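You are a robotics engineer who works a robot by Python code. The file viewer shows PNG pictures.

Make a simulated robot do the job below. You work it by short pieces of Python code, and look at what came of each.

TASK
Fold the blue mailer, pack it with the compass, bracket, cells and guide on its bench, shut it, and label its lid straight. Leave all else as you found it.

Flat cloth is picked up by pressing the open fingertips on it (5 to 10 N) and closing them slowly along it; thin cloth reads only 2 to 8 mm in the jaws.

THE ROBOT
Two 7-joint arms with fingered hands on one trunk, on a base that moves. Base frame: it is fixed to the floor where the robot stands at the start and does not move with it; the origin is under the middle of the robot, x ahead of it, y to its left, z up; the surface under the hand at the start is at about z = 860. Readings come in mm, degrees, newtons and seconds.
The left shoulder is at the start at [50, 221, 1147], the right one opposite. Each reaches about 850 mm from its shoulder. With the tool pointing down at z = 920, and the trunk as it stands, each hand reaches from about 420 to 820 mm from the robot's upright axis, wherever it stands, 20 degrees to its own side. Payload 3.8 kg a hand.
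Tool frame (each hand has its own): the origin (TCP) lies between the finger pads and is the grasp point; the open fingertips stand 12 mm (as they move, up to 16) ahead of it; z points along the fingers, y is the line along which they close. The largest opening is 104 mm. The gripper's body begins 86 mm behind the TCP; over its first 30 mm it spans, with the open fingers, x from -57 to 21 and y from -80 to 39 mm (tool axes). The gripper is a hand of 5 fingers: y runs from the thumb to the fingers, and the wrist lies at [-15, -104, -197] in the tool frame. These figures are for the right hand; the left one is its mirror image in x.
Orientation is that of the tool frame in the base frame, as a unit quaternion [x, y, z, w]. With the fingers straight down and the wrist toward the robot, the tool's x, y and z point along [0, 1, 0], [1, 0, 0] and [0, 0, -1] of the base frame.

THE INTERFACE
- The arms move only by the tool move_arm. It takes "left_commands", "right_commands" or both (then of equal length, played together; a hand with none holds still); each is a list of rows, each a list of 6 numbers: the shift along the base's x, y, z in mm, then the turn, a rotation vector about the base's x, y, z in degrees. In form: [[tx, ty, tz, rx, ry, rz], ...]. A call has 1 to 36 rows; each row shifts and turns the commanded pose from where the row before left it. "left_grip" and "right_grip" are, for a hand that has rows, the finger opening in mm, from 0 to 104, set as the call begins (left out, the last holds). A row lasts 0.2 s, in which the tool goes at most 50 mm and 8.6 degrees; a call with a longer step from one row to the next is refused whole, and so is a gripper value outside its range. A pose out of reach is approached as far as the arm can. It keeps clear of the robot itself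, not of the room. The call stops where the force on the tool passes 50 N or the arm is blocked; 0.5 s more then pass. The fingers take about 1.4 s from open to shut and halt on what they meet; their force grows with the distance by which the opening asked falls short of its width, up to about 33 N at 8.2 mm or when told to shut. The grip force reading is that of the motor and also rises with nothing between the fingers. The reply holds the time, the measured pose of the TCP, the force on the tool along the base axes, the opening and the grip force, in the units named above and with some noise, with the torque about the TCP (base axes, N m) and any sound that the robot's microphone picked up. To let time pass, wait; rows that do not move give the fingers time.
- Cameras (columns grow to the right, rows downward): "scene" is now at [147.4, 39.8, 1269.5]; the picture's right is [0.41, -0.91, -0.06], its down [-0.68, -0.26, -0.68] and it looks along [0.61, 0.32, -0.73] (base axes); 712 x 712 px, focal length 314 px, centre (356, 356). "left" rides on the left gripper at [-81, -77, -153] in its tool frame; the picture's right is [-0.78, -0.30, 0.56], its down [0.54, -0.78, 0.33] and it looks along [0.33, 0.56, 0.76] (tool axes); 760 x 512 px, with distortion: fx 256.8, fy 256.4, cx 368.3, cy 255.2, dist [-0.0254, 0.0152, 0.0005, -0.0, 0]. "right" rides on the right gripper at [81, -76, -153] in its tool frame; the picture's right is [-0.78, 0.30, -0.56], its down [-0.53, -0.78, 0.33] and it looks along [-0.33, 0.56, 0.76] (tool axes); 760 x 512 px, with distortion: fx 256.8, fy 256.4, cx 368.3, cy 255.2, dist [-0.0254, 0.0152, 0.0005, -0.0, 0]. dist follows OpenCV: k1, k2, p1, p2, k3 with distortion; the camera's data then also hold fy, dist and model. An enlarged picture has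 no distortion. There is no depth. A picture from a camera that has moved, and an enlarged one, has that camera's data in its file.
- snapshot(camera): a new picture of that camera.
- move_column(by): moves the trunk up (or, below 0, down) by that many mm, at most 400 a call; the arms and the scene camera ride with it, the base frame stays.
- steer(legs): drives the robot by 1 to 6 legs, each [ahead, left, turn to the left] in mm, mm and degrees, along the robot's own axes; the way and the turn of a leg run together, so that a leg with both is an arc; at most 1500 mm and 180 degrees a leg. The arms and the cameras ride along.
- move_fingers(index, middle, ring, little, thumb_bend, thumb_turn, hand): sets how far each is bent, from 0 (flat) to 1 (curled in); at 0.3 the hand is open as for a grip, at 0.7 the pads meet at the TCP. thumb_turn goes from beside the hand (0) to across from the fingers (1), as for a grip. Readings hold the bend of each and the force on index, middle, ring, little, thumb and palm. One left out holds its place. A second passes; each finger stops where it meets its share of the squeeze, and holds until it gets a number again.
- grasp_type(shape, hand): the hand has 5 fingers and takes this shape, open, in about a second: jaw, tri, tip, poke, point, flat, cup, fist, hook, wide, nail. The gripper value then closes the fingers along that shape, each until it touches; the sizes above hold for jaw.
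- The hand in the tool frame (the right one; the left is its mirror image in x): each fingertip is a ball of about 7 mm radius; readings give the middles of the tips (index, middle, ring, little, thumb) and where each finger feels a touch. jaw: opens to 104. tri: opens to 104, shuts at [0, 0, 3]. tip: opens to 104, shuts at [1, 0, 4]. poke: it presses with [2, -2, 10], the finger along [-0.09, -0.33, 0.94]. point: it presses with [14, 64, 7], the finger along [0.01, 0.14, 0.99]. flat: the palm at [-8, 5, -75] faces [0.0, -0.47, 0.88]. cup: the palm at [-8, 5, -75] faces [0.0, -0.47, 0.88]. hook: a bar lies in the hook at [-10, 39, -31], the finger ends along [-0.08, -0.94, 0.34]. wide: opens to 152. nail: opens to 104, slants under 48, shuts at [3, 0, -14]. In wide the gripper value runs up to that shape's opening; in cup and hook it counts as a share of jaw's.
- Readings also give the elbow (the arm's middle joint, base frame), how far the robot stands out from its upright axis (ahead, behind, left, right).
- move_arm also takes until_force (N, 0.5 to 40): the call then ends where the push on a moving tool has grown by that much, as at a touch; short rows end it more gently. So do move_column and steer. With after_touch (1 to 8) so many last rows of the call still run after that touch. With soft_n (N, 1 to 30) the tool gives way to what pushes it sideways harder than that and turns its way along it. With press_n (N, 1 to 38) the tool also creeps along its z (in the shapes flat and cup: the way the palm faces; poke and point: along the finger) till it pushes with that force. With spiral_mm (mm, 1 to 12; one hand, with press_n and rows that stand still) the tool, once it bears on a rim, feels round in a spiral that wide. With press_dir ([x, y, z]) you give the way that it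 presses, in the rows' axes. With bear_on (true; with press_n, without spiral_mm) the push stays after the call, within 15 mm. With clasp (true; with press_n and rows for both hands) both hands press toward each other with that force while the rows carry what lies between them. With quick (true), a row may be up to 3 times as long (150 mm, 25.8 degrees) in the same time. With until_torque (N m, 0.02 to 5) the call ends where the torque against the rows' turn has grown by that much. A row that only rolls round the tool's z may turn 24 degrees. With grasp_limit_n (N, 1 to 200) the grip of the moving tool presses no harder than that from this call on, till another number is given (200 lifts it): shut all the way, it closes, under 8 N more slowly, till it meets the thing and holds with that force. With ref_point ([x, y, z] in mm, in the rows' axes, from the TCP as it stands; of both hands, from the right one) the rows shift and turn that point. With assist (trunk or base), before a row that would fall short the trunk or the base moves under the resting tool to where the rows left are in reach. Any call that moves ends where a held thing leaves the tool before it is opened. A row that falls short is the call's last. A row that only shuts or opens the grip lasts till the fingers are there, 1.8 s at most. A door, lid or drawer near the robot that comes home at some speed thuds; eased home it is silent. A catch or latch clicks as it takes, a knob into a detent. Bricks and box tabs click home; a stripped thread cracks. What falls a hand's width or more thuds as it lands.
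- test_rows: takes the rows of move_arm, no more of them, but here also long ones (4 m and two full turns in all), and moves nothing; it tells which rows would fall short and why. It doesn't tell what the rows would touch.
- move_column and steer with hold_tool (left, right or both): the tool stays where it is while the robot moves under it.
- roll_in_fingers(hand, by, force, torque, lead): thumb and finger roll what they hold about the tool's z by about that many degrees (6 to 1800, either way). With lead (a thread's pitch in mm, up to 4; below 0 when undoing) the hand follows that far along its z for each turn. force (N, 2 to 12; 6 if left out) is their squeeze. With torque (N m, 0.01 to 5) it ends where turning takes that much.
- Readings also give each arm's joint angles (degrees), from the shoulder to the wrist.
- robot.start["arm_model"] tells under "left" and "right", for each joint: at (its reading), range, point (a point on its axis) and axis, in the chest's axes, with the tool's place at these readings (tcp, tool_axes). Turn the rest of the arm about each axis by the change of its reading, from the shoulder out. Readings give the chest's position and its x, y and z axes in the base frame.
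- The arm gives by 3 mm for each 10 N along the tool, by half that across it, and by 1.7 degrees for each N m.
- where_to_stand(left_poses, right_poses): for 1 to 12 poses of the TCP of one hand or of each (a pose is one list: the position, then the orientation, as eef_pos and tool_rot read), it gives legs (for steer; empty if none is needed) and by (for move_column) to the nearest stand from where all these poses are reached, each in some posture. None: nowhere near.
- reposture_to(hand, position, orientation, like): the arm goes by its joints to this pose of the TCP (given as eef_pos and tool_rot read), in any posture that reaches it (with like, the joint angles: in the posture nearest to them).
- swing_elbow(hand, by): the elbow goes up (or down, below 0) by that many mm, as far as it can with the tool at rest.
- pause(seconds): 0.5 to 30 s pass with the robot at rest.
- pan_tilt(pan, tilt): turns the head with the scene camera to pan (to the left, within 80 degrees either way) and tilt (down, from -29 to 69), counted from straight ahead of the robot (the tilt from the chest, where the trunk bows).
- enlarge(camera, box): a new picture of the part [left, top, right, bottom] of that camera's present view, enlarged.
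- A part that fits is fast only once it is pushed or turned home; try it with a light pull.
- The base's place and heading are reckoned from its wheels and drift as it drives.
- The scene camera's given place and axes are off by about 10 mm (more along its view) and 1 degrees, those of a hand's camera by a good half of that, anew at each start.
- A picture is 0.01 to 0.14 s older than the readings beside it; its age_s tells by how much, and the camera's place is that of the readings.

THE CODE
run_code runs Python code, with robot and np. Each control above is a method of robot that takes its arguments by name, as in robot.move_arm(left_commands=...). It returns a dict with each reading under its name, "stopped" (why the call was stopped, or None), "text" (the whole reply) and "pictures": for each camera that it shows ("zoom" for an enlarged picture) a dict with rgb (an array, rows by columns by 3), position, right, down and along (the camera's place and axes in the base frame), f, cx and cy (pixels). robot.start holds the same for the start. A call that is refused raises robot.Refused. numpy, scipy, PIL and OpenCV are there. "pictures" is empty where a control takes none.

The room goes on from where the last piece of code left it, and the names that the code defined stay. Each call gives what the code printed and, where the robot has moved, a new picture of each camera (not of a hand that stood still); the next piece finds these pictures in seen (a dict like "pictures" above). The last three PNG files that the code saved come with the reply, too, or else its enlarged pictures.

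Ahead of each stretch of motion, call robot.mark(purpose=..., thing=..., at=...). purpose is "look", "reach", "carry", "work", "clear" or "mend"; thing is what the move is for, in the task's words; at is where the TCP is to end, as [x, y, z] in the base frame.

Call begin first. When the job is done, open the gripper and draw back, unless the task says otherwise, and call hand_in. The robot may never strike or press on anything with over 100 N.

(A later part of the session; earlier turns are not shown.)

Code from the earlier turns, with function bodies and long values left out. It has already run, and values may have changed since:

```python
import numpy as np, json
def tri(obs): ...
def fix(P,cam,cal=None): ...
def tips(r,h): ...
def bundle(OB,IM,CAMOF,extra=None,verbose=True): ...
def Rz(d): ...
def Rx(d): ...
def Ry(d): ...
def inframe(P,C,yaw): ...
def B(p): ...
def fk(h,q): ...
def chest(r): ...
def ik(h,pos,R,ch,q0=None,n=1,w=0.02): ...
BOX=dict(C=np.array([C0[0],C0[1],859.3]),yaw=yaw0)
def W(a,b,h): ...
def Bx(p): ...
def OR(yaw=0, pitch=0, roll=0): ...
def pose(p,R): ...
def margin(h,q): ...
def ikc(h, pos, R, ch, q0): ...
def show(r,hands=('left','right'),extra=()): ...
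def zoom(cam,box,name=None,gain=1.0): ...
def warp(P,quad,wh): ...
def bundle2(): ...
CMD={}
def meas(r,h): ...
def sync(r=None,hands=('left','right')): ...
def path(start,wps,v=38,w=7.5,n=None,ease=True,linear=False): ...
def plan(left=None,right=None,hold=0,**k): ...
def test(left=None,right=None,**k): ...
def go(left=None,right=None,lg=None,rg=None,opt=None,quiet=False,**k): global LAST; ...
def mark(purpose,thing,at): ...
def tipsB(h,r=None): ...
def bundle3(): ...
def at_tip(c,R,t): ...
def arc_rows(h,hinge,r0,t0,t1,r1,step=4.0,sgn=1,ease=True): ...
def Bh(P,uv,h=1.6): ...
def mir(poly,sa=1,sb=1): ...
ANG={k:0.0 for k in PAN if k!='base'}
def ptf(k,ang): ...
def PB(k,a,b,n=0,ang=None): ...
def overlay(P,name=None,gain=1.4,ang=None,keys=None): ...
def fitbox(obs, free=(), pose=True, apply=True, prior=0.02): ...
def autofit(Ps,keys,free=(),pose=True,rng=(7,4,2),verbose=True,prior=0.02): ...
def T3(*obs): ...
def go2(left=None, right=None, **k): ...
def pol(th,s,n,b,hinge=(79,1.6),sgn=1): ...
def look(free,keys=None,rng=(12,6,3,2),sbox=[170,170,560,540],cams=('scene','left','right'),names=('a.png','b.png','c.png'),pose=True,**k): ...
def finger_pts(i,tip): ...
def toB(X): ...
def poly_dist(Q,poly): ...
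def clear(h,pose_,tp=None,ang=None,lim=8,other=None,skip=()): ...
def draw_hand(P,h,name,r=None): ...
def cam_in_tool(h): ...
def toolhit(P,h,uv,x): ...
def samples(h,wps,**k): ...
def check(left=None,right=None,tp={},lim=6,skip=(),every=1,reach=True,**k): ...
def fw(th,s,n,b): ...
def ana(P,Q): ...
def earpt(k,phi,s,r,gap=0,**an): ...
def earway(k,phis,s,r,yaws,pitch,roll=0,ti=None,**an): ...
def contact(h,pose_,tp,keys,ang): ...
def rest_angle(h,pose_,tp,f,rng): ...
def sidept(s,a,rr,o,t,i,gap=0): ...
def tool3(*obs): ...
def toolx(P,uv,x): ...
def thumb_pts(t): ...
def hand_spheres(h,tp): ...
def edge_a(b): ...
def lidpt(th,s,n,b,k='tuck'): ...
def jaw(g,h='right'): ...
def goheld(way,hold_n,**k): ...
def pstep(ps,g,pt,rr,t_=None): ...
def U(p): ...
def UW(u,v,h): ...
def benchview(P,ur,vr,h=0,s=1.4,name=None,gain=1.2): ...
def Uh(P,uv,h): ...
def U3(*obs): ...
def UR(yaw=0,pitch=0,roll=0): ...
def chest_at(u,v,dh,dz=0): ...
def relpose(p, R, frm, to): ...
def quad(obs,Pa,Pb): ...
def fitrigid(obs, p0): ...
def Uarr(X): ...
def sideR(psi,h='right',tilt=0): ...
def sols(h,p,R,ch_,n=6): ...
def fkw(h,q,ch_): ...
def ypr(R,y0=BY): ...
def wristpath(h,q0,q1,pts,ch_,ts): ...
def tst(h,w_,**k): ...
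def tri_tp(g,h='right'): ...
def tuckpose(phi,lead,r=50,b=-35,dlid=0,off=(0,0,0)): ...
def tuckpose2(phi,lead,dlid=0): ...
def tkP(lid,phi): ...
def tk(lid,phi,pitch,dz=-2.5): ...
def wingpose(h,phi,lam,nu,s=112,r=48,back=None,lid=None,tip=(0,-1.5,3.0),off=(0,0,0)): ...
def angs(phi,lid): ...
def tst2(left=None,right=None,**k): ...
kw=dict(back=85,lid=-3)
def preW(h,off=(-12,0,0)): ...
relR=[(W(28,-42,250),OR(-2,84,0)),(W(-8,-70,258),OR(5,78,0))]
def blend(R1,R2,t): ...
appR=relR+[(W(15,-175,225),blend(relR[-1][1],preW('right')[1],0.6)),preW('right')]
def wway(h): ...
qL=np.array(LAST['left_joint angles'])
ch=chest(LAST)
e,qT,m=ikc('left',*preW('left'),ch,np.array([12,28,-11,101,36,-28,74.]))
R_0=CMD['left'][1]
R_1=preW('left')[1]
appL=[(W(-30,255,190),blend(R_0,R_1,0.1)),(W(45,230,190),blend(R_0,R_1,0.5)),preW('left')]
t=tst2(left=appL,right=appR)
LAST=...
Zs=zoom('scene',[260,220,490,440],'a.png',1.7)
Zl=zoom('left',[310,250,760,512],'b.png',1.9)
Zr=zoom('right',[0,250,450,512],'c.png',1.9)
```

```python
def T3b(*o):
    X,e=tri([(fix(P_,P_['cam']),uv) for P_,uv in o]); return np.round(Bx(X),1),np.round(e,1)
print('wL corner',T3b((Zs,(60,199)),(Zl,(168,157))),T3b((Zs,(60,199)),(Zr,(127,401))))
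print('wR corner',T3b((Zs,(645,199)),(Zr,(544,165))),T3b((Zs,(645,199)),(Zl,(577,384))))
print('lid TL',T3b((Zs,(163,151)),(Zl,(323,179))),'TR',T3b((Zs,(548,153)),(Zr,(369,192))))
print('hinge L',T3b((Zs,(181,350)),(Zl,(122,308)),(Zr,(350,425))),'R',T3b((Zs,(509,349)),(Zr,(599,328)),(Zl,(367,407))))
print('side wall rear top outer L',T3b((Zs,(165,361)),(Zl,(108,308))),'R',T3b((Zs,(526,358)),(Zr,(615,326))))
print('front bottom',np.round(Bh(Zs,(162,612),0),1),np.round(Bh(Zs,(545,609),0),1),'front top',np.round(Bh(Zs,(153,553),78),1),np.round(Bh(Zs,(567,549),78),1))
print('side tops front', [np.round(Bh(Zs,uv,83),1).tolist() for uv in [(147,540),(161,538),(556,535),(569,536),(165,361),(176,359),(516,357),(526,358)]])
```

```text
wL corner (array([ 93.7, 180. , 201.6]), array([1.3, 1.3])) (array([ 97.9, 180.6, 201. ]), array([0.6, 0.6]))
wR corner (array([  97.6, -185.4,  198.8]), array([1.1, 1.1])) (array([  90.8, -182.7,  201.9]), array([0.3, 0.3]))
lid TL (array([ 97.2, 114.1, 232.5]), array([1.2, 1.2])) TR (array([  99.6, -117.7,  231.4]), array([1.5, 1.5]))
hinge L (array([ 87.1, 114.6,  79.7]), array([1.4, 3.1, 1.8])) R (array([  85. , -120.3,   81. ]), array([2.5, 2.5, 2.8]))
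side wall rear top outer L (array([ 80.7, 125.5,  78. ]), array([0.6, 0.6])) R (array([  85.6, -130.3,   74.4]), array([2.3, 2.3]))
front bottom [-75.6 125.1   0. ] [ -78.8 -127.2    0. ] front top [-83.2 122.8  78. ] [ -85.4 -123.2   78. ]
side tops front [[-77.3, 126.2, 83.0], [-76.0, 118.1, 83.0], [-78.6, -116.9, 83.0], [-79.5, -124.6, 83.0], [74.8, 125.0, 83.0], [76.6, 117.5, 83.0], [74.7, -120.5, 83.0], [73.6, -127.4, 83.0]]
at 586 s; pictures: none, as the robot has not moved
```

```python
BOX['C']=W(2.5,-1.5,0); ANG.update(back=86.5,lid=-1,wL=0,wR=0,tuck=56)
for P_,n_ in zip((Zs,Zl,Zr),('a.png','b.png','c.png')): overlay(P_,n_)
def wp_(h,phi,lam,nu,lid,r=50,off=(0,0,0)): return wingpose(h,phi,lam,nu,back=86.5,lid=lid,r=r,off=off)
seq=[(0,28,15,-1),(20,27,15,-4),(50,12,15,-5),(75,-8,15,-5),(96,-22,15,-5),(96,-22,32,14),(96,-22,50,38)]
def wway(h): return [wp_(h,0,28,15,-1,r=75)]+[wp_(h,*x) for x in seq]
print(tst2(left=wway('left'),right=wway('right'),n=34))
for h in ('left','right'):
    q=np.array(LAST[h+'_joint angles'])
    for p,R in wway(h):
        e,q,m=ikc(h,p,R,chest(LAST),q); print(h,np.round(Bx(p)),e,q,m)
```

```text
(34, 'OK')
left [ 93. 193. 192.] 0.0 [ 61.  66. -88. 103. 137.  24.  19.] 27
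left [ 93. 168. 192.] 0.0 [ 63.  63. -90. 103. 141.  27.  15.] 23
left [ 81. 165. 194.] 0.0 [ 24.  48. -44. 113. 161.  50. -29.] 3
left [ 61. 150. 197.] 0.0 [  6.   9. -21. 116. 144.  61. -58.] 20
left [ 51. 131. 198.] 0.0 [  8.   4. -25. 114. 137.  70. -53.] 27
left [ 49. 112. 199.] 0.0 [ 12.   0. -30. 109. 130.  78. -44.] 23
left [ 12. 112. 181.] 0.0 [  4.   2. -33. 114. 125.  76. -39.] 25
left [-23. 112. 144.] 0.0 [ -4.   7. -36. 114. 116.  70. -24.] 30
right [  93. -193.  192.] 0.0 [ 62.  56. -82.  83.  56.   9.  97.] 61
right [  93. -168.  192.] 0.0 [ 55.  54. -73.  85.  64.   4.  84.] 59
right [  81. -165.  194.] 0.0 [ 14.  21. -13. 101.  15. -32.  86.] 43
right [  61. -150.  197.] 0.0 [ 11.  13. -18. 110. -17. -50. 109.] 34
right [  51. -131.  198.] 0.0 [ 12.  10. -22. 112. -24. -59. 117.] 32
right [  49. -112.  199.] 0.0 [ 14.   6. -27. 109. -35. -67. 127.] 29
right [  12. -112.  181.] 0.0 [  4.   6. -26. 115. -39. -63. 130.] 29
right [ -23. -112.  144.] 0.0 [ -9.   4. -23. 116. -51. -47. 140.] 27
at 586 s; pictures: scene, a.png, b.png, c.png
```

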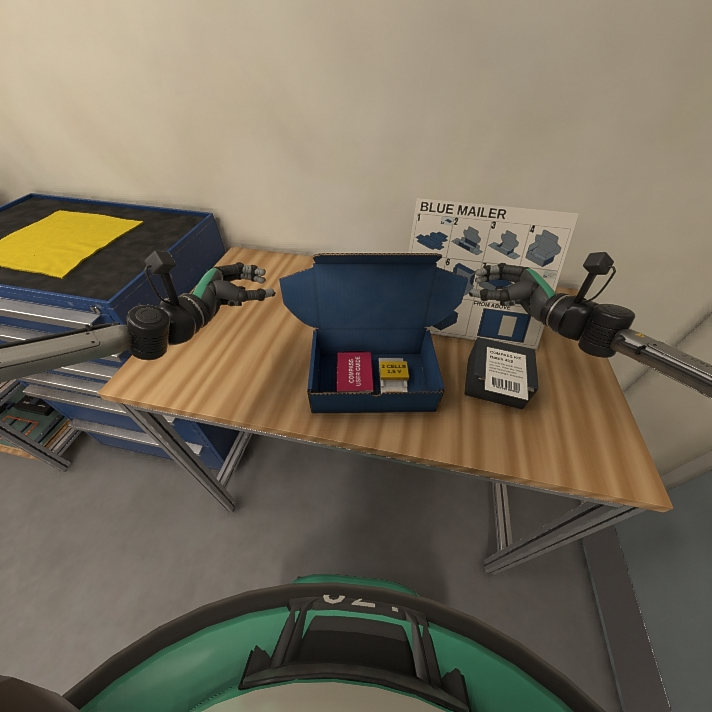

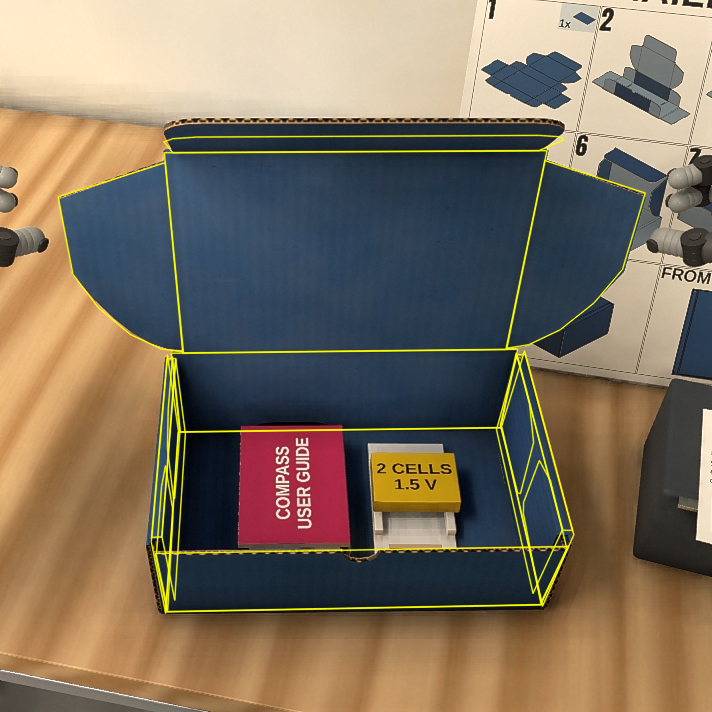

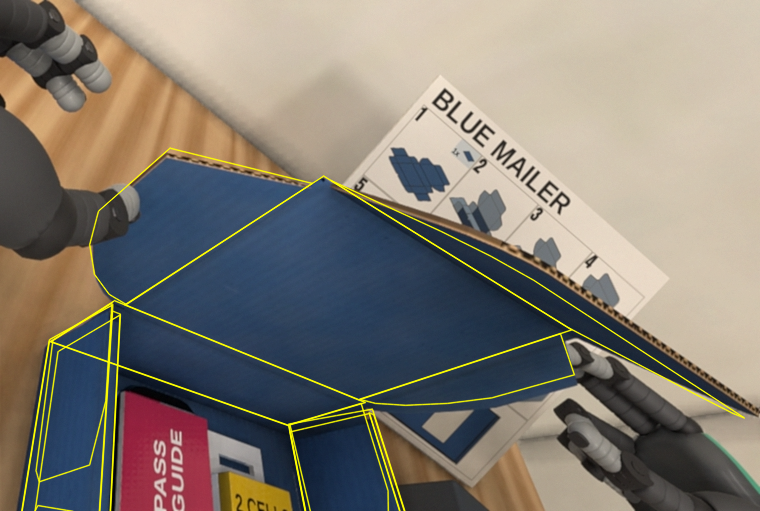

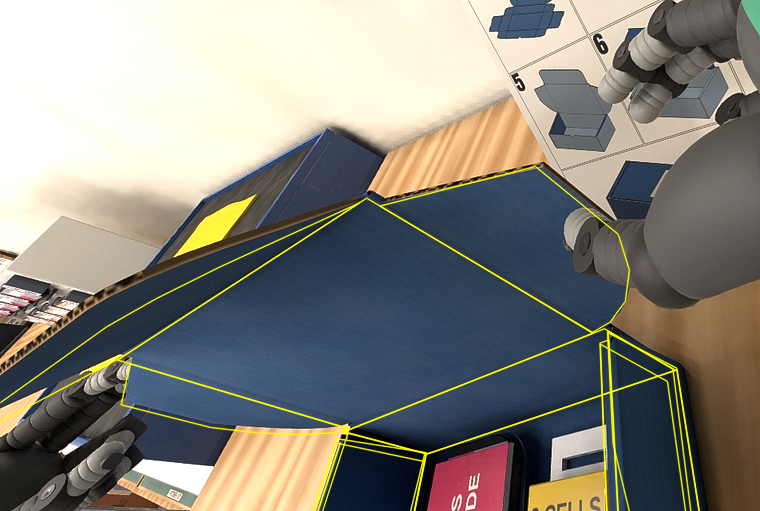

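```python
ANG['tuck']=48
def wp_(h,phi,lam,nu,lid,r=50,s=109,off=(0,0,0),back=None): return wingpose(h,phi,lam,nu,back=back or ANG['back'],lid=lid,r=r,s=s,off=off,tip=(0,-2,3))
inL=[wp_('left',0,29,15,-1,r=72),wp_('left',0,30,15,-1)]; inR=[wp_('right',0,29,15,-1,r=72),wp_('right',0,30,15,-1)]
check(left=inL,right=inR,tp={'right':tri_tp(44),'left':tri_tp(44,'left')},reach=False,lim=5)
mark('reach','blue mailer',inR[-1][0])
r=go(left=inL,right=inR,n=4)
r=robot.move_arm(left_commands=[[0]*6],right_commands=[[0]*6],left_grip=0,right_grip=0); LAST=r; show(r)
for h in ('left','right'): print(r[h+'_fingertips'],r[h+'_moment'])
Zs=zoom('scene',[260,220,490,440],'a.png',1.7)
Zl=zoom('left',[310,250,760,512],'b.png',1.9)
Zr=zoom('right',[0,250,450,512],'c.png',1.9)
```

```text
t 586.8 stopped None 
left box [ 93.5 168.1 188.2] ypr [ 29.2   3.6 -74.8] F [-0.7 -0.4 -0.2] gap 41.9 ff [0.0, 0.0, 0.0, 0.0, 0.1, 0.1] q [55, 62, -81, 104, 144, 29, 9]
right box [  94.8 -167.6  186.8] ypr [-28.6   3.7  74.7] F [-0.4  0.2  0.1] gap 43.9 ff [0.1, 0.1, 0.0, 0.0, 0.0, 0.0] q [44, 51, -59, 86, -15, 0, 156]
  | left joints allow a turn about the tool's z of: [320.0, -10.0]
  | right joints allow a turn about the tool's z of: [40.0, -80.0]
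t 589.4 stopped None 
left box [ 93.5 167.7 187.9] ypr [ 28.7   3.3 -74.8] F [ 0.2 -2.3 -0.2] gap 0.1 ff [14.9, 14.2, 0.0, 0.1, 29.4, 0.0] q [55, 62, -81, 104, 144, 28, 9]
right box [  93.  -166.8  186.5] ypr [-28.3   3.7  74.5] F [-1.3  2.   0.5] gap 0.2 ff [14.2, 14.2, 0.0, 0.0, 29.5, 0.0] q [45, 51, -60, 86, -15, 0, 156]
  | left joints allow a turn about the tool's z of: [320.0, -10.0]
  | right joints allow a turn about the tool's z of: [40.0, -80.0]
[[-8.7, 4.7, 3.8], [8.9, 3.4, 3.2], [24.8, -7.1, -61.2], [36.3, -6.6, -68.2], [-0.9, -6.7, 1.5]] [-0.05, 0.06, -0.08]
[[8.1, 5.9, 3.0], [-9.2, 4.2, 3.3], [-24.9, -6.8, -59.6], [-35.8, -7.4, -66.0], [0.2, -7.1, 3.0]] [-0.03, 0.01, 0.16]
at 589 s; pictures: scene, right, left, a.png, b.png, c.png
```

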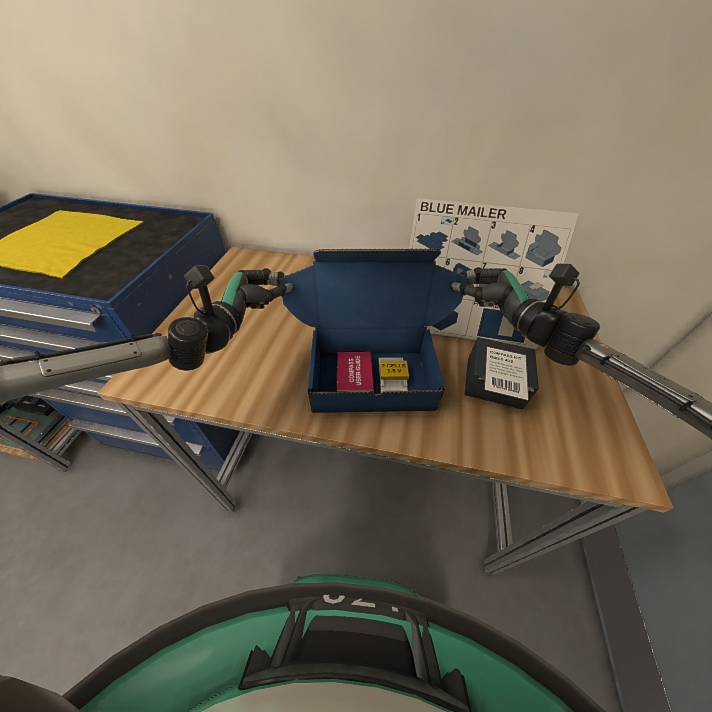

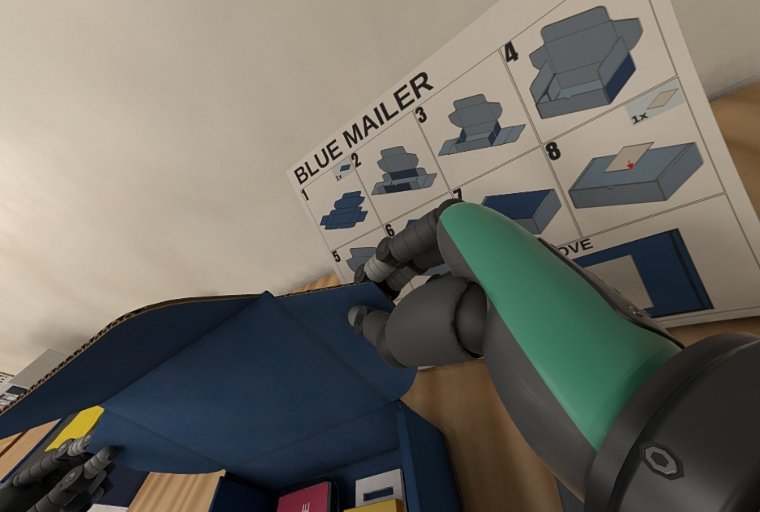

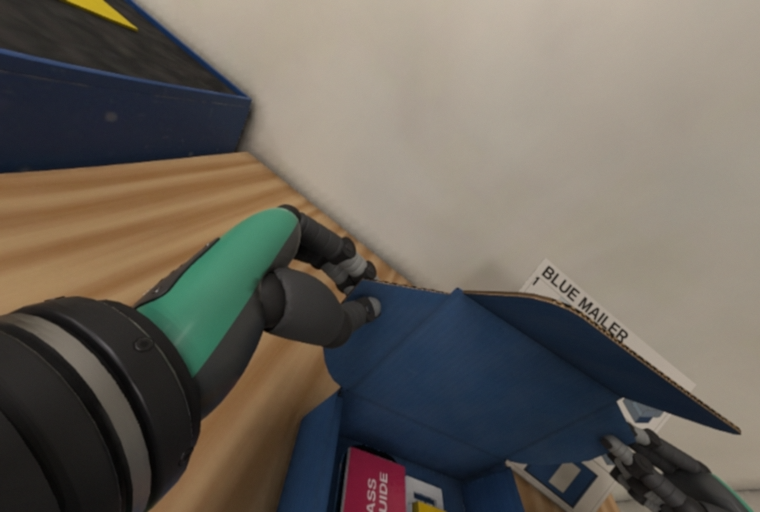

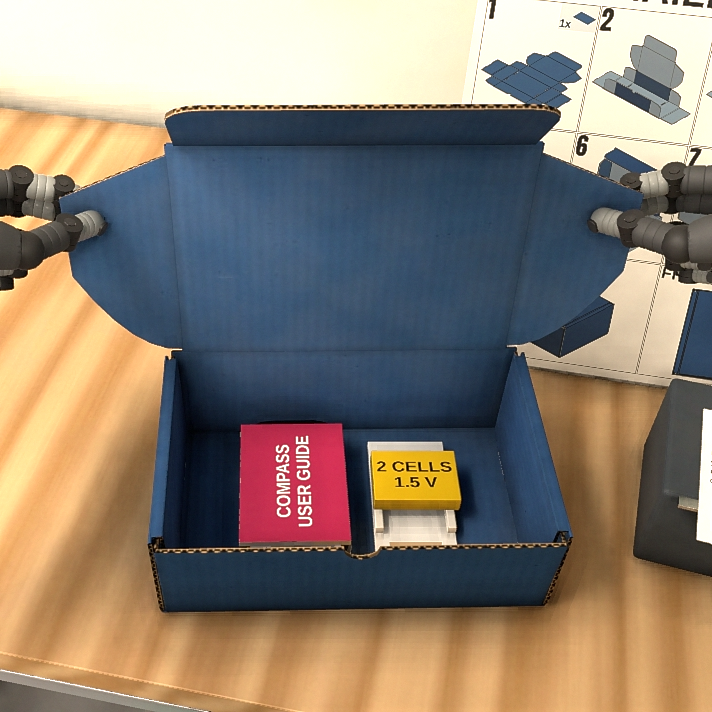

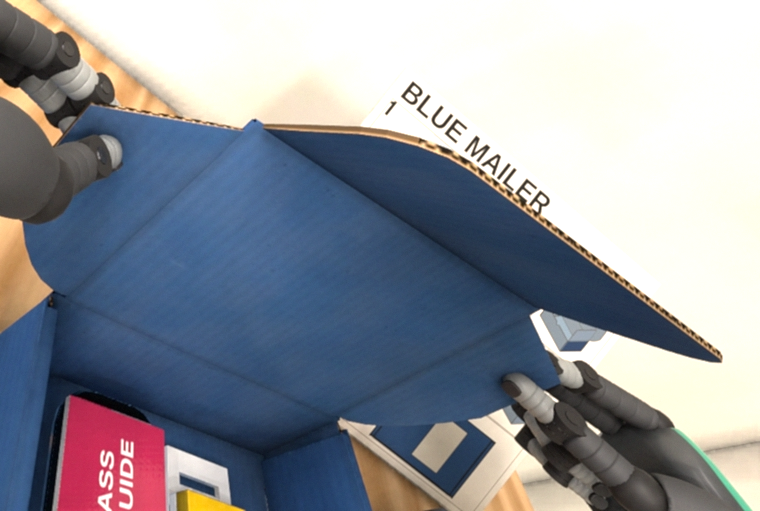

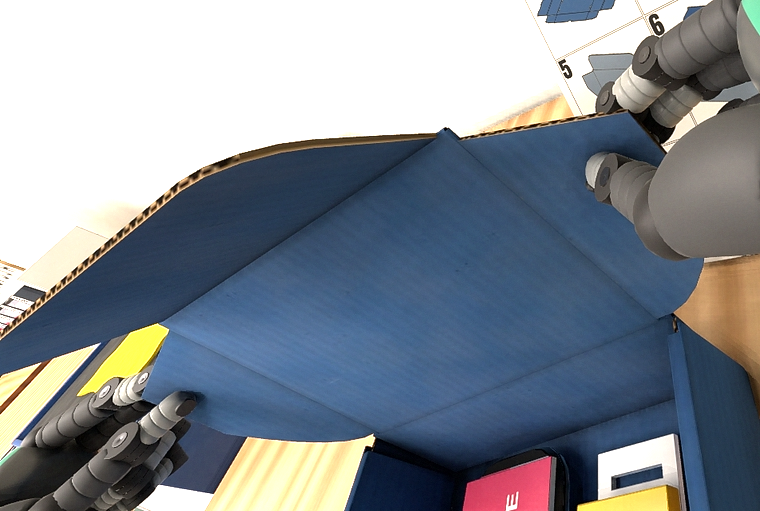

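```python
cL=T3b((Zs,(60,199)),(Zl,(91,106))); cR=T3b((Zs,(641,196)),(Zr,(627,113))); tL_=T3b((Zs,(165,143)),(Zl,(254,120))); tR_=T3b((Zs,(543,143)),(Zr,(446,128)))
print(cL,cR,tL_,tR_)
for h in ('left','right'):
    p,R=meas(LAST,h); T=np.array(LAST[h+'_fingertips']); mid=((T[0]+T[1])/2*0.53+T[4]*0.47); print(h,np.round(mid,1),np.round(Bx(p+R@mid),1),np.round(Bx(CMD[h][0]+CMD[h][1]@mid),1))
```

```text
(array([ 93.4, 182.1, 199.8]), array([1.4, 1.4])) (array([  97.2, -181.8,  199.2]), array([0.7, 0.7])) (array([106.1, 115.2, 230.3]), array([1.6, 1.6])) (array([ 107. , -115. ,  231.3]), array([0.8, 0.8]))
left [-0.4 -1.   2.6] [ 93.9 165.  187.5] [ 93.8 165.3 188.6]
right [-0.2 -0.7  3.1] [  93.8 -163.9  185.4] [  94.3 -165.1  187.9]
at 589 s; pictures: none, as the robot has not moved
```

```python
ANG.update(lid=-5,wL=7,wR=5)
sq=[(20,28,15,-4.5),(35,21,15,-4),(52,11,15,-4)]
wl=[wp_('left',*x,off=(0,0,-1.2)) for x in sq]; wr=[wp_('right',*x,off=(0,0,-1.2)) for x in sq]
t=tst2(left=wl,right=wr,n=7); print(t)
if t[1]=='OK':
    mark('work','blue mailer',wp_('right',96,-22,50,38)[0])
    r=go(left=wl,right=wr,n=7)
    for h in ('left','right'): print(r[h+'_fingertips'],r[h+'_moment'])
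    ANG.update(wL=48,wR=48)
    Zs=zoom('scene',[260,220,490,440]); Zl=zoom('left',[250,150,760,512]); Zr=zoom('right',[0,150,510,512])
    for P_,n_ in zip((Zs,Zl,Zr),('a.png','b.png','c.png')): overlay(P_,n_,gain=1.8,keys=['base','back','front','lid','wL','wR','tL','tR'])
```

```text
(7, 'OK')
t 591.2 stopped None 
left box [ 58.9 153.  192.4] ypr [ 63.2  -0.5 -68.3] F [-0.5  4.2 -1.1] gap 0.1 ff [13.0, 17.1, 0.1, 0.0, 28.0, 0.0] q [47, 46, -72, 115, 164, 84, -14]
right box [  57.9 -150.7  191. ] ypr [-62.3  -0.6  68.6] F [ 0.7 -3.2  2.1] gap 0.2 ff [12.2, 18.7, 0.0, 0.1, 28.5, 0.0] q [34, 44, -52, 110, -16, -59, 151]
  | left joints allow a turn about the tool's z of: [220.0, -60.0]
  | right joints allow a turn about the tool's z of: [150.0, -80.0]
[[-8.6, 4.0, 3.7], [8.2, 4.7, 3.5], [24.4, -3.8, -66.0], [37.6, -6.2, -71.0], [-0.5, -7.1, 0.4]] [0.04, -0.04, 0.01]
[[6.7, 4.4, 3.3], [-9.6, 4.8, 3.5], [-25.3, -4.0, -65.8], [-37.3, -4.6, -71.0], [-0.2, -7.3, 2.3]] [-0.03, -0.02, 0.01]
at 591 s; pictures: scene, right, left, a.png, b.png, c.png
```

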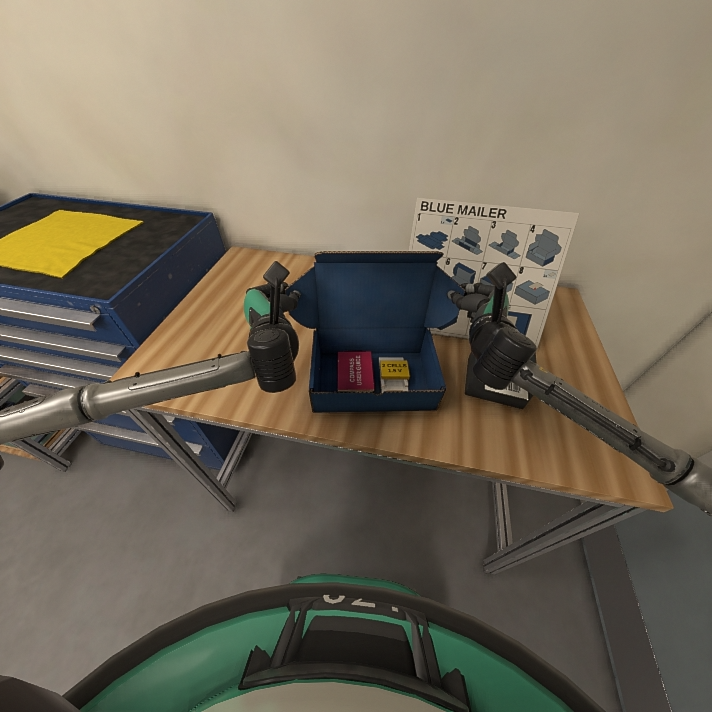

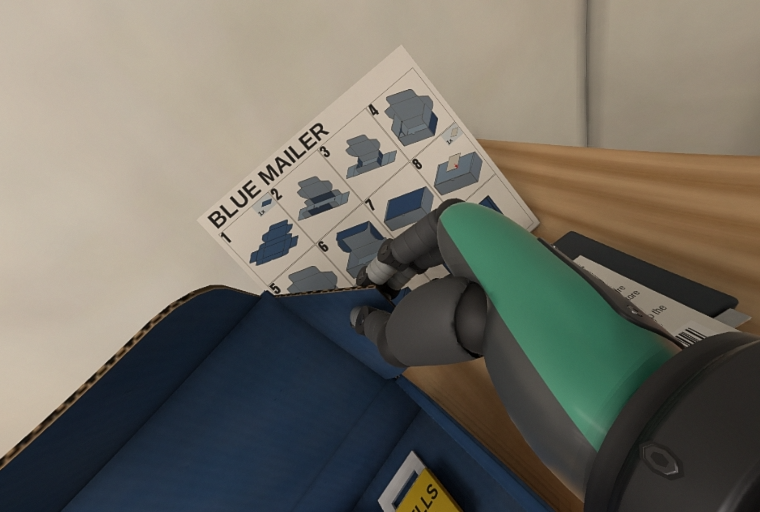

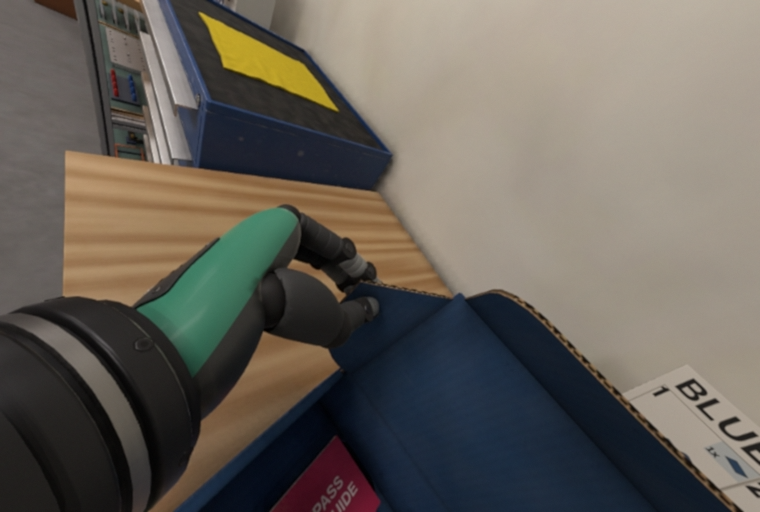

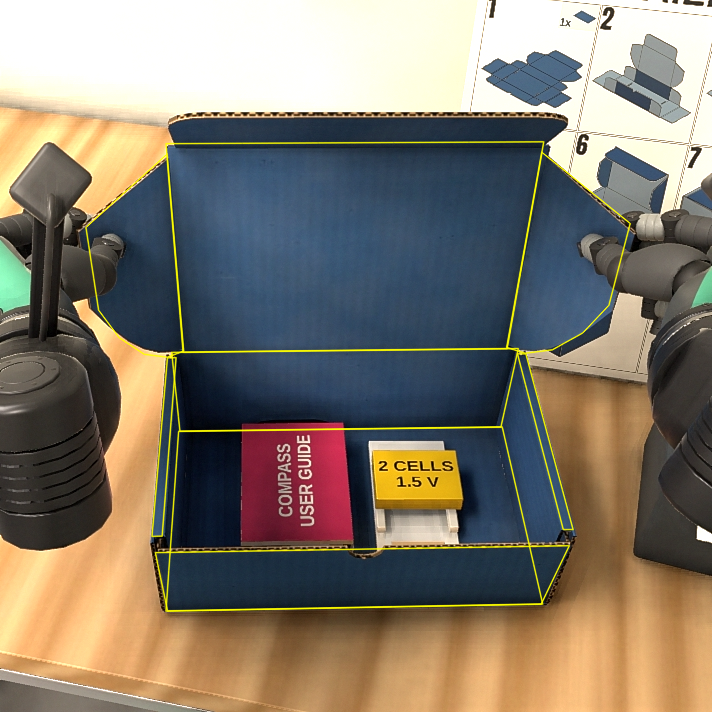

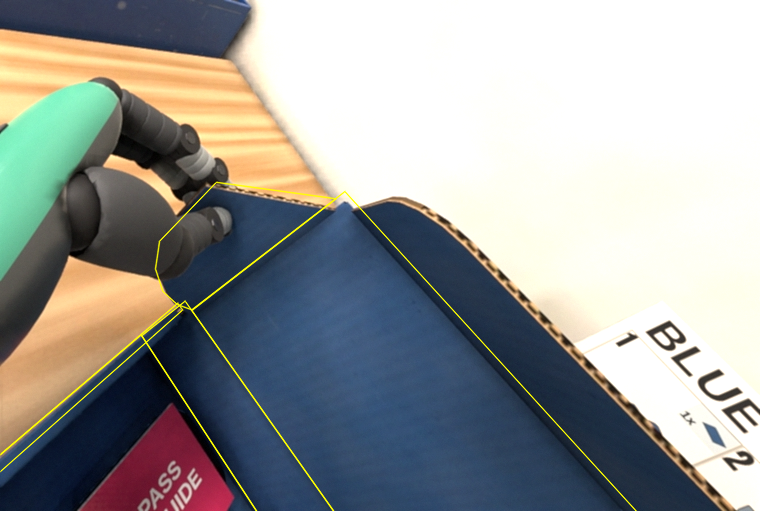

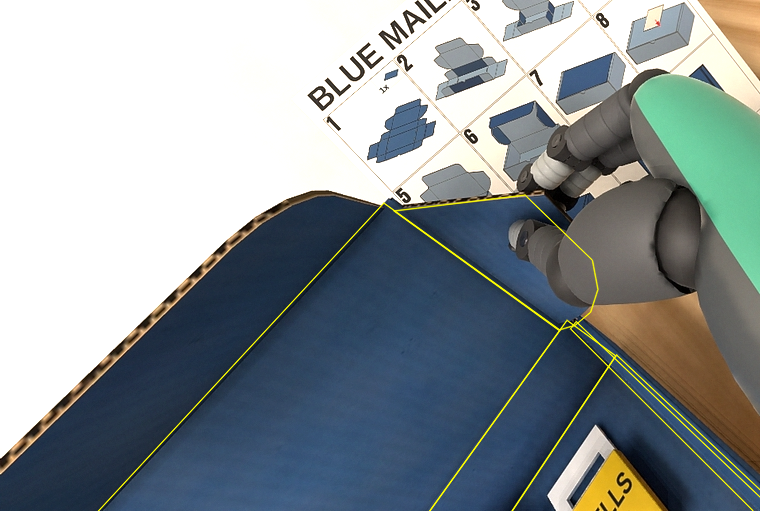

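```python
BOX['C']=W(0.5,-1.0,0)
sq=[(75,-7,15,-4),(98,-22,15,-4)]
wl=[wp_('left',*x,off=(0,0,-1.5)) for x in sq]; wr=[wp_('right',*x,off=(0,0,-1.2)) for x in sq]
tl=[(98,-22,32,14),(98,-22,50,38)]
t=tst2(left=wl,right=wr,n=6); print(t); print(tst2(left=wl+[wp_('left',*x) for x in tl],right=wr+[wp_('right',*x) for x in tl],n=14))
if t[1]=='OK':
    r=go(left=wl,right=wr,n=6)
    for h in ('left','right'): print(r[h+'_fingertips'],r[h+'_moment'])
    ANG.update(wL=95,wR=95,lid=-4)
    Zs=zoom('scene',[260,220,490,440]); Zl=zoom('left',[250,200,560,460]); Zr=zoom('right',[200,200,510,460])
    for P_,n_ in zip((Zs,Zl,Zr),('a.png','b.png','c.png')): overlay(P_,n_,gain=2.0,keys=['back','lid','wL','wR','tL','tR'])
```

```text
(6, 'OK')
(14, 'OK')
t 592.9 stopped None 
left box [ 45.5 116.3 193.7] ypr [ 78.7  -6.8 -68.3] F [-0.9  5.8 -0.4] gap 0.1 ff [14.2, 23.8, 0.0, 0.0, 31.4, 0.0] q [41, 26, -63, 107, 156, 102, -15]
right box [  47.4 -116.5  190. ] ypr [-78.1  -6.7  68.5] F [ 0.4 -7.6  1. ] gap 0.4 ff [15.6, 24.5, 0.0, 0.0, 31.8, 0.1] q [35, 29, -54, 108, -22, -82, 156]
  | left joints allow a turn about the tool's z of: [210.0, -70.0]
  | right joints allow a turn about the tool's z of: [100.0, -220.0]
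[[-6.1, 3.5, 2.4], [8.9, 3.3, 3.8], [24.4, -3.8, -66.0], [37.6, -6.2, -71.0], [1.7, -8.9, 2.3]] [0.15, -0.01, 0.25]
[[9.1, 4.1, 2.1], [-9.0, 4.6, 2.3], [-25.3, -4.0, -65.8], [-37.3, -4.6, -71.0], [-0.3, -7.8, 2.0]] [-0.19, 0.04, -0.33]
at 593 s; pictures: scene, right, left, a.png, b.png, c.png
```

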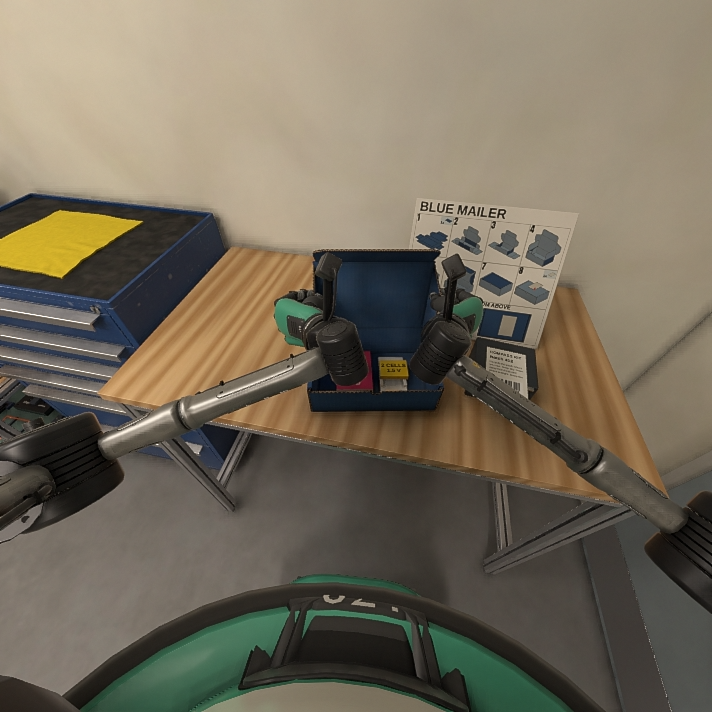

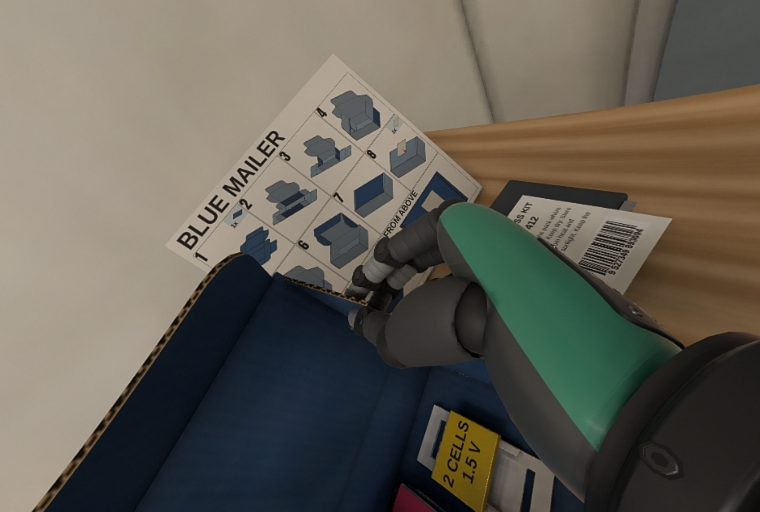

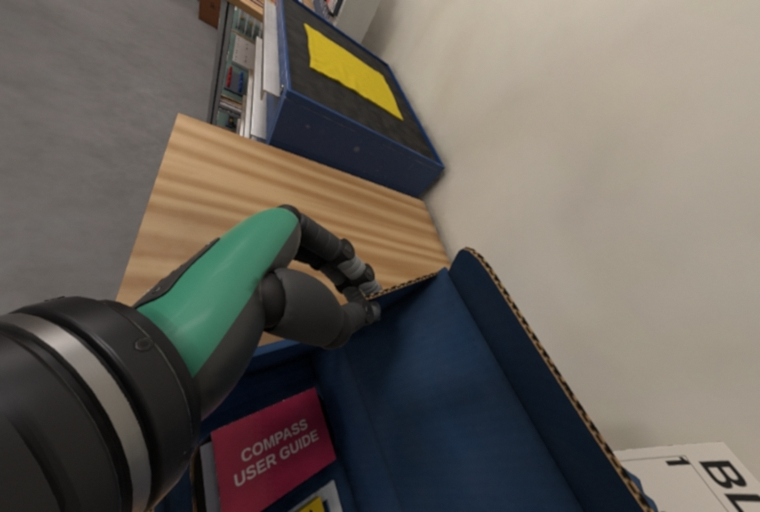

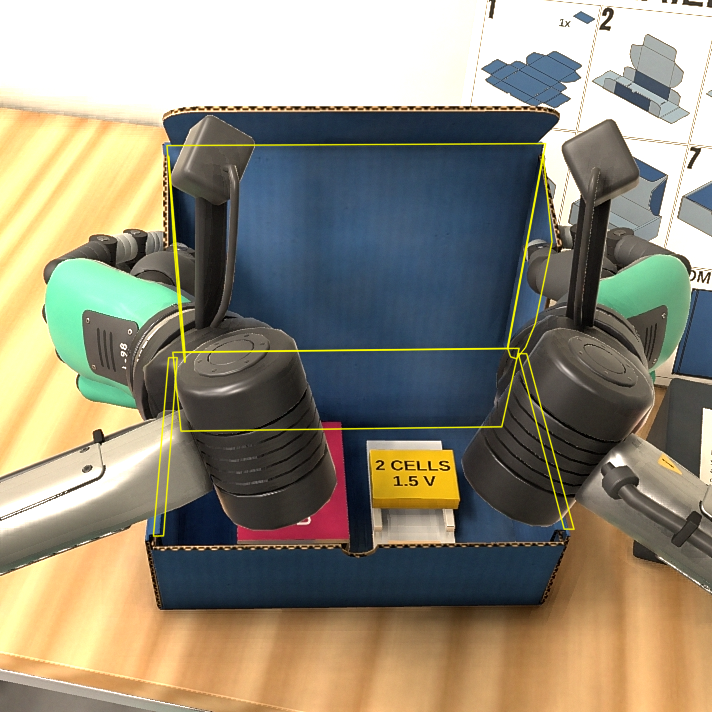

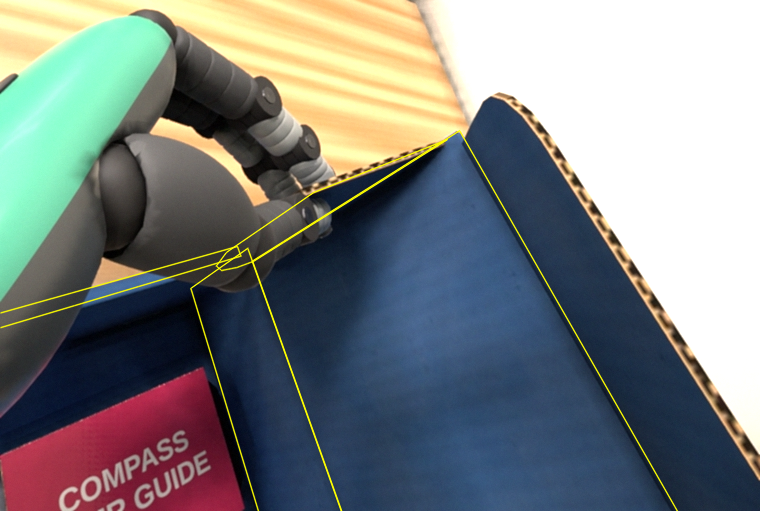

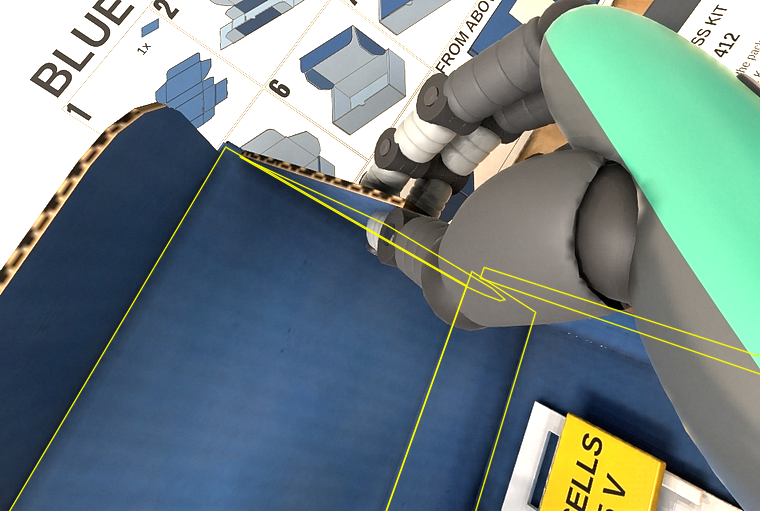

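```python
BOX['C']=W(0.5,1.8,0)
sq=[(99,-22,15,-3)]
wl=[wp_('left',*x,off=(0,0,-2.0)) for x in sq]; wr=[wp_('right',*x,off=(0,0.5,-1.5)) for x in sq]
print(np.round(Bx(CMD['left'][0]),1),np.round(Bx(wl[0][0]),1),np.round(Bx(CMD['right'][0]),1),np.round(Bx(wr[0][0]),1))
r=go(left=wl,right=wr,n=2,hold=1,lg=0,rg=0,opt=dict(grasp_limit_n=14))
for h in ('left','right'):
    p,R=meas(LAST,h); T=np.array(LAST[h+'_fingertips']); mid=((T[0]+T[1])/2*0.53+T[4]*0.47); print(h,r[h+'_moment'],np.round(Bx(p+R@mid),1))
ANG.update(wL=96,wR=96,lid=-3)
Zs=zoom('scene',[260,220,490,440]); Zl=zoom('left',[250,200,560,460]); Zr=zoom('right',[200,200,510,460])
for P_,n_ in zip((Zs,Zl,Zr),('a.png','b.png','c.png')): overlay(P_,n_,gain=2.0,keys=['front','back','lid','wL','wR','tL','tR'])
```

```text
[ 46.  109.2 193.3] [ 44.6 110.1 192.2] [  46.  -112.8  193.6] [  44.6 -109.6  192.7]
t 594.1 stopped None 
left box [ 43.7 112.5 191.7] ypr [ 79.1  -6.6 -69.4] F [-1.1  3.3  0.5] gap 0.8 ff [4.4, 12.7, 0.0, 0.0, 13.6, 0.0] q [38, 24, -61, 107, 152, 101, -16]
right box [  44.5 -112.3  190.5] ypr [-78.8  -6.7  69.4] F [ 0.  -4.8  3.3] gap 0.4 ff [4.7, 13.2, 0.0, 0.0, 13.2, 0.1] q [34, 28, -55, 108, -24, -83, 157]
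  | left joints allow a turn about the tool's z of: [210.0, -70.0]
  | right joints allow a turn about the tool's z of: [100.0, -220.0]
left [0.05, 0.02, 0.14] [ 45.8 109.5 190.6]
right [-0.18, -0.06, -0.12] [  46.7 -110.6  188.8]
at 594 s; pictures: scene, right, a.png, b.png, c.png
```

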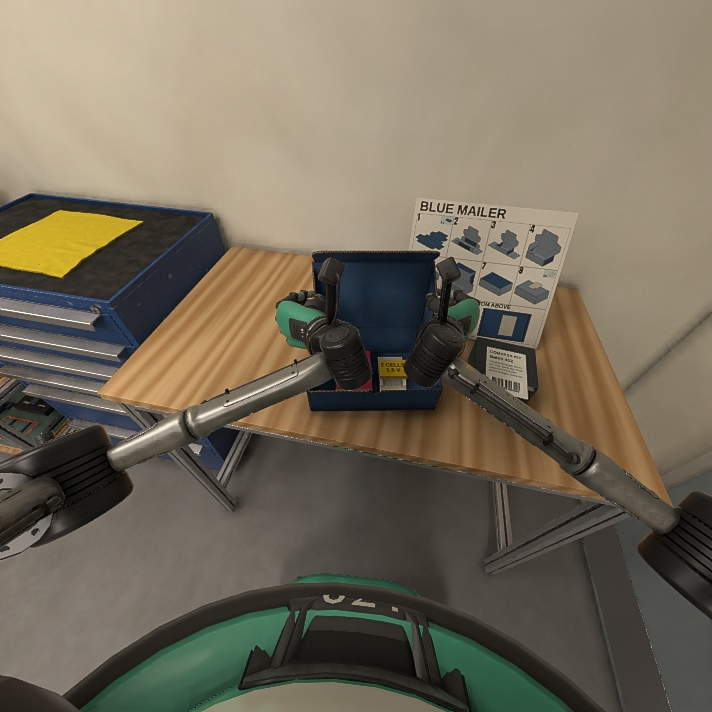

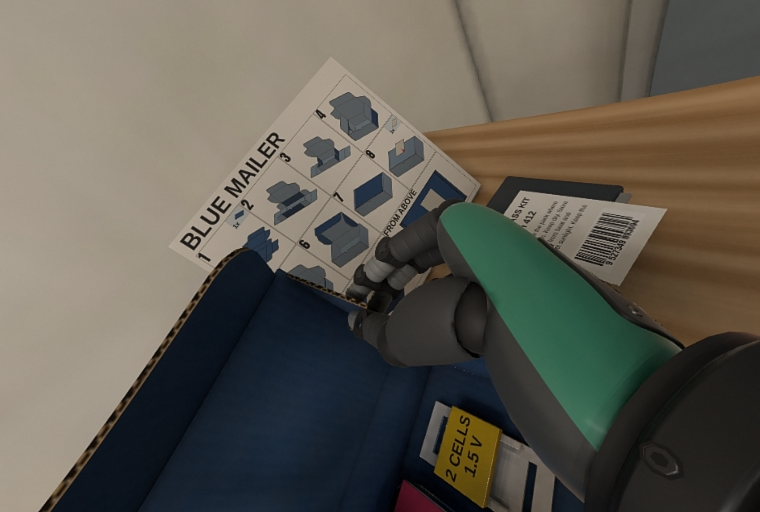

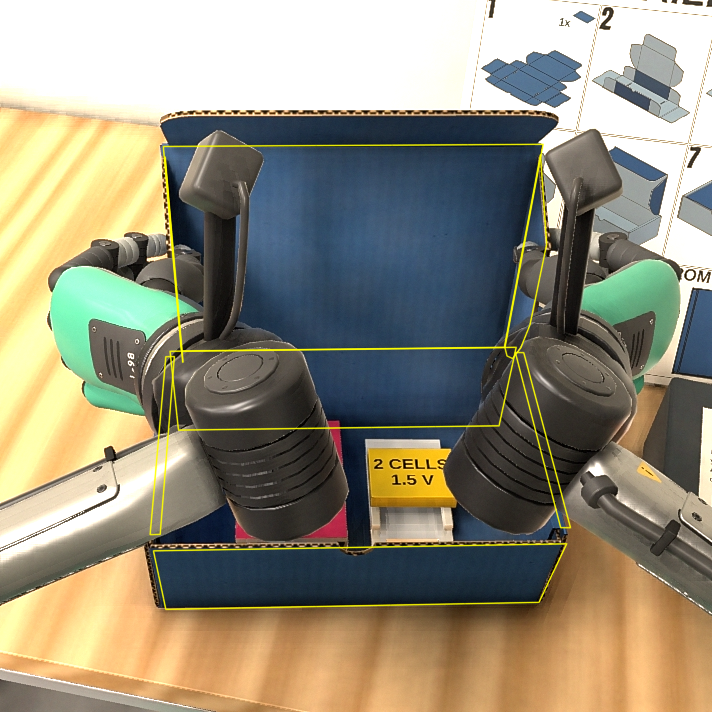

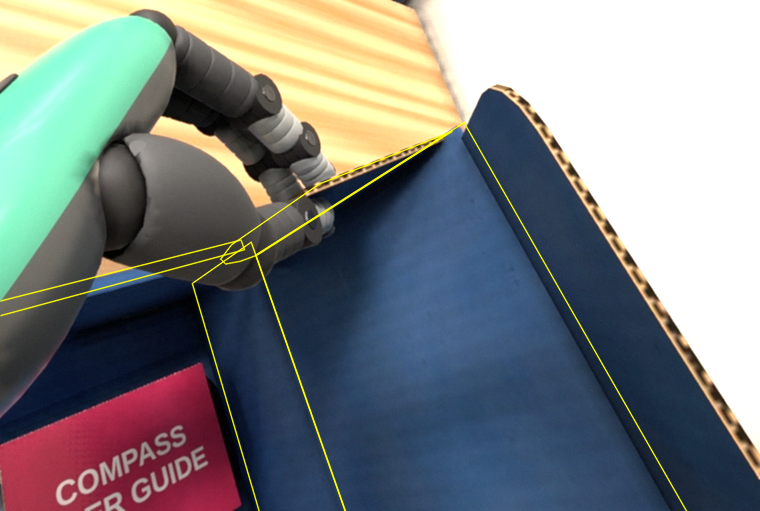

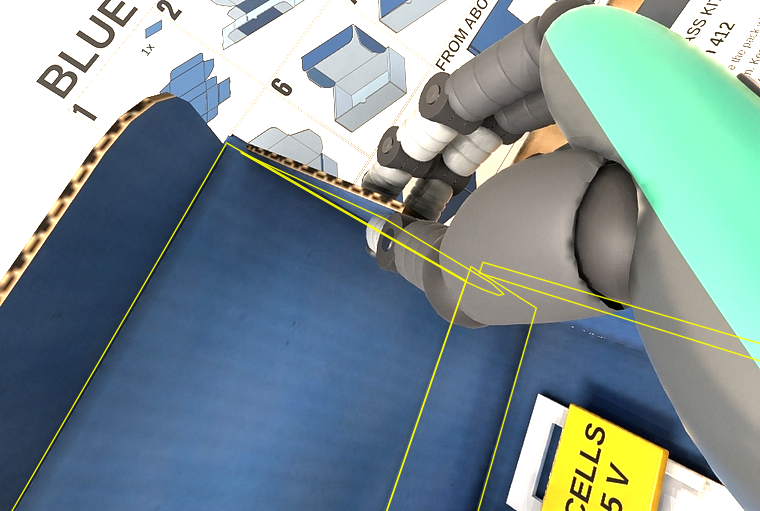

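```python
BOX['C']=W(0.3,1.0,0)
sq=[(99,-22,23,5),(99,-22,33,17)]
wl=[wp_('left',*x,off=(0,0,-3.0)) for x in sq]; wr=[wp_('right',*x,off=(0,0.5,-1.5)) for x in sq]
r=go(left=wl,right=wr,n=5)
for h in ('left','right'):
    p,R=meas(LAST,h); T=np.array(LAST[h+'_fingertips']); mid=((T[0]+T[1])/2*0.53+T[4]*0.47); print(h,r[h+'_moment'],np.round(Bx(p+R@mid),1))
ANG.update(lid=17)
Zs=zoom('scene',[260,220,490,440]); Zl=zoom('left',[200,200,560,512]); Zr=zoom('right',[200,200,560,512])
for P_,n_ in zip((Zs,Zl,Zr),('a.png','b.png','c.png')): overlay(P_,n_,gain=2.0,keys=['front','lid','wL','wR'])
```

```text
t 595.6 stopped None 
left box [  7.4 113.6 172.2] ypr [ 78.5  -9.  -72.1] F [0.2 2.7 3. ] gap 0.7 ff [4.3, 11.2, 0.0, 0.0, 12.7, 0.0] q [25, 23, -56, 111, 142, 98, -16]
right box [   8.  -112.5  171.8] ypr [-78.2  -8.7  72.6] F [ 0.3 -4.7  2.7] gap 1.5 ff [4.7, 12.6, 0.0, 0.1, 12.9, 0.0] q [21, 27, -48, 113, -33, -78, 157]
  | left joints allow a turn about the tool's z of: [220.0, -70.0]
  | right joints allow a turn about the tool's z of: [100.0, -230.0]
left [0.07, -0.07, 0.09] [  9.  111.8 171.1]
right [-0.19, -0.14, -0.2] [  10.4 -110.9  170.2]
at 596 s; pictures: scene, right, left, a.png, b.png, c.png
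```

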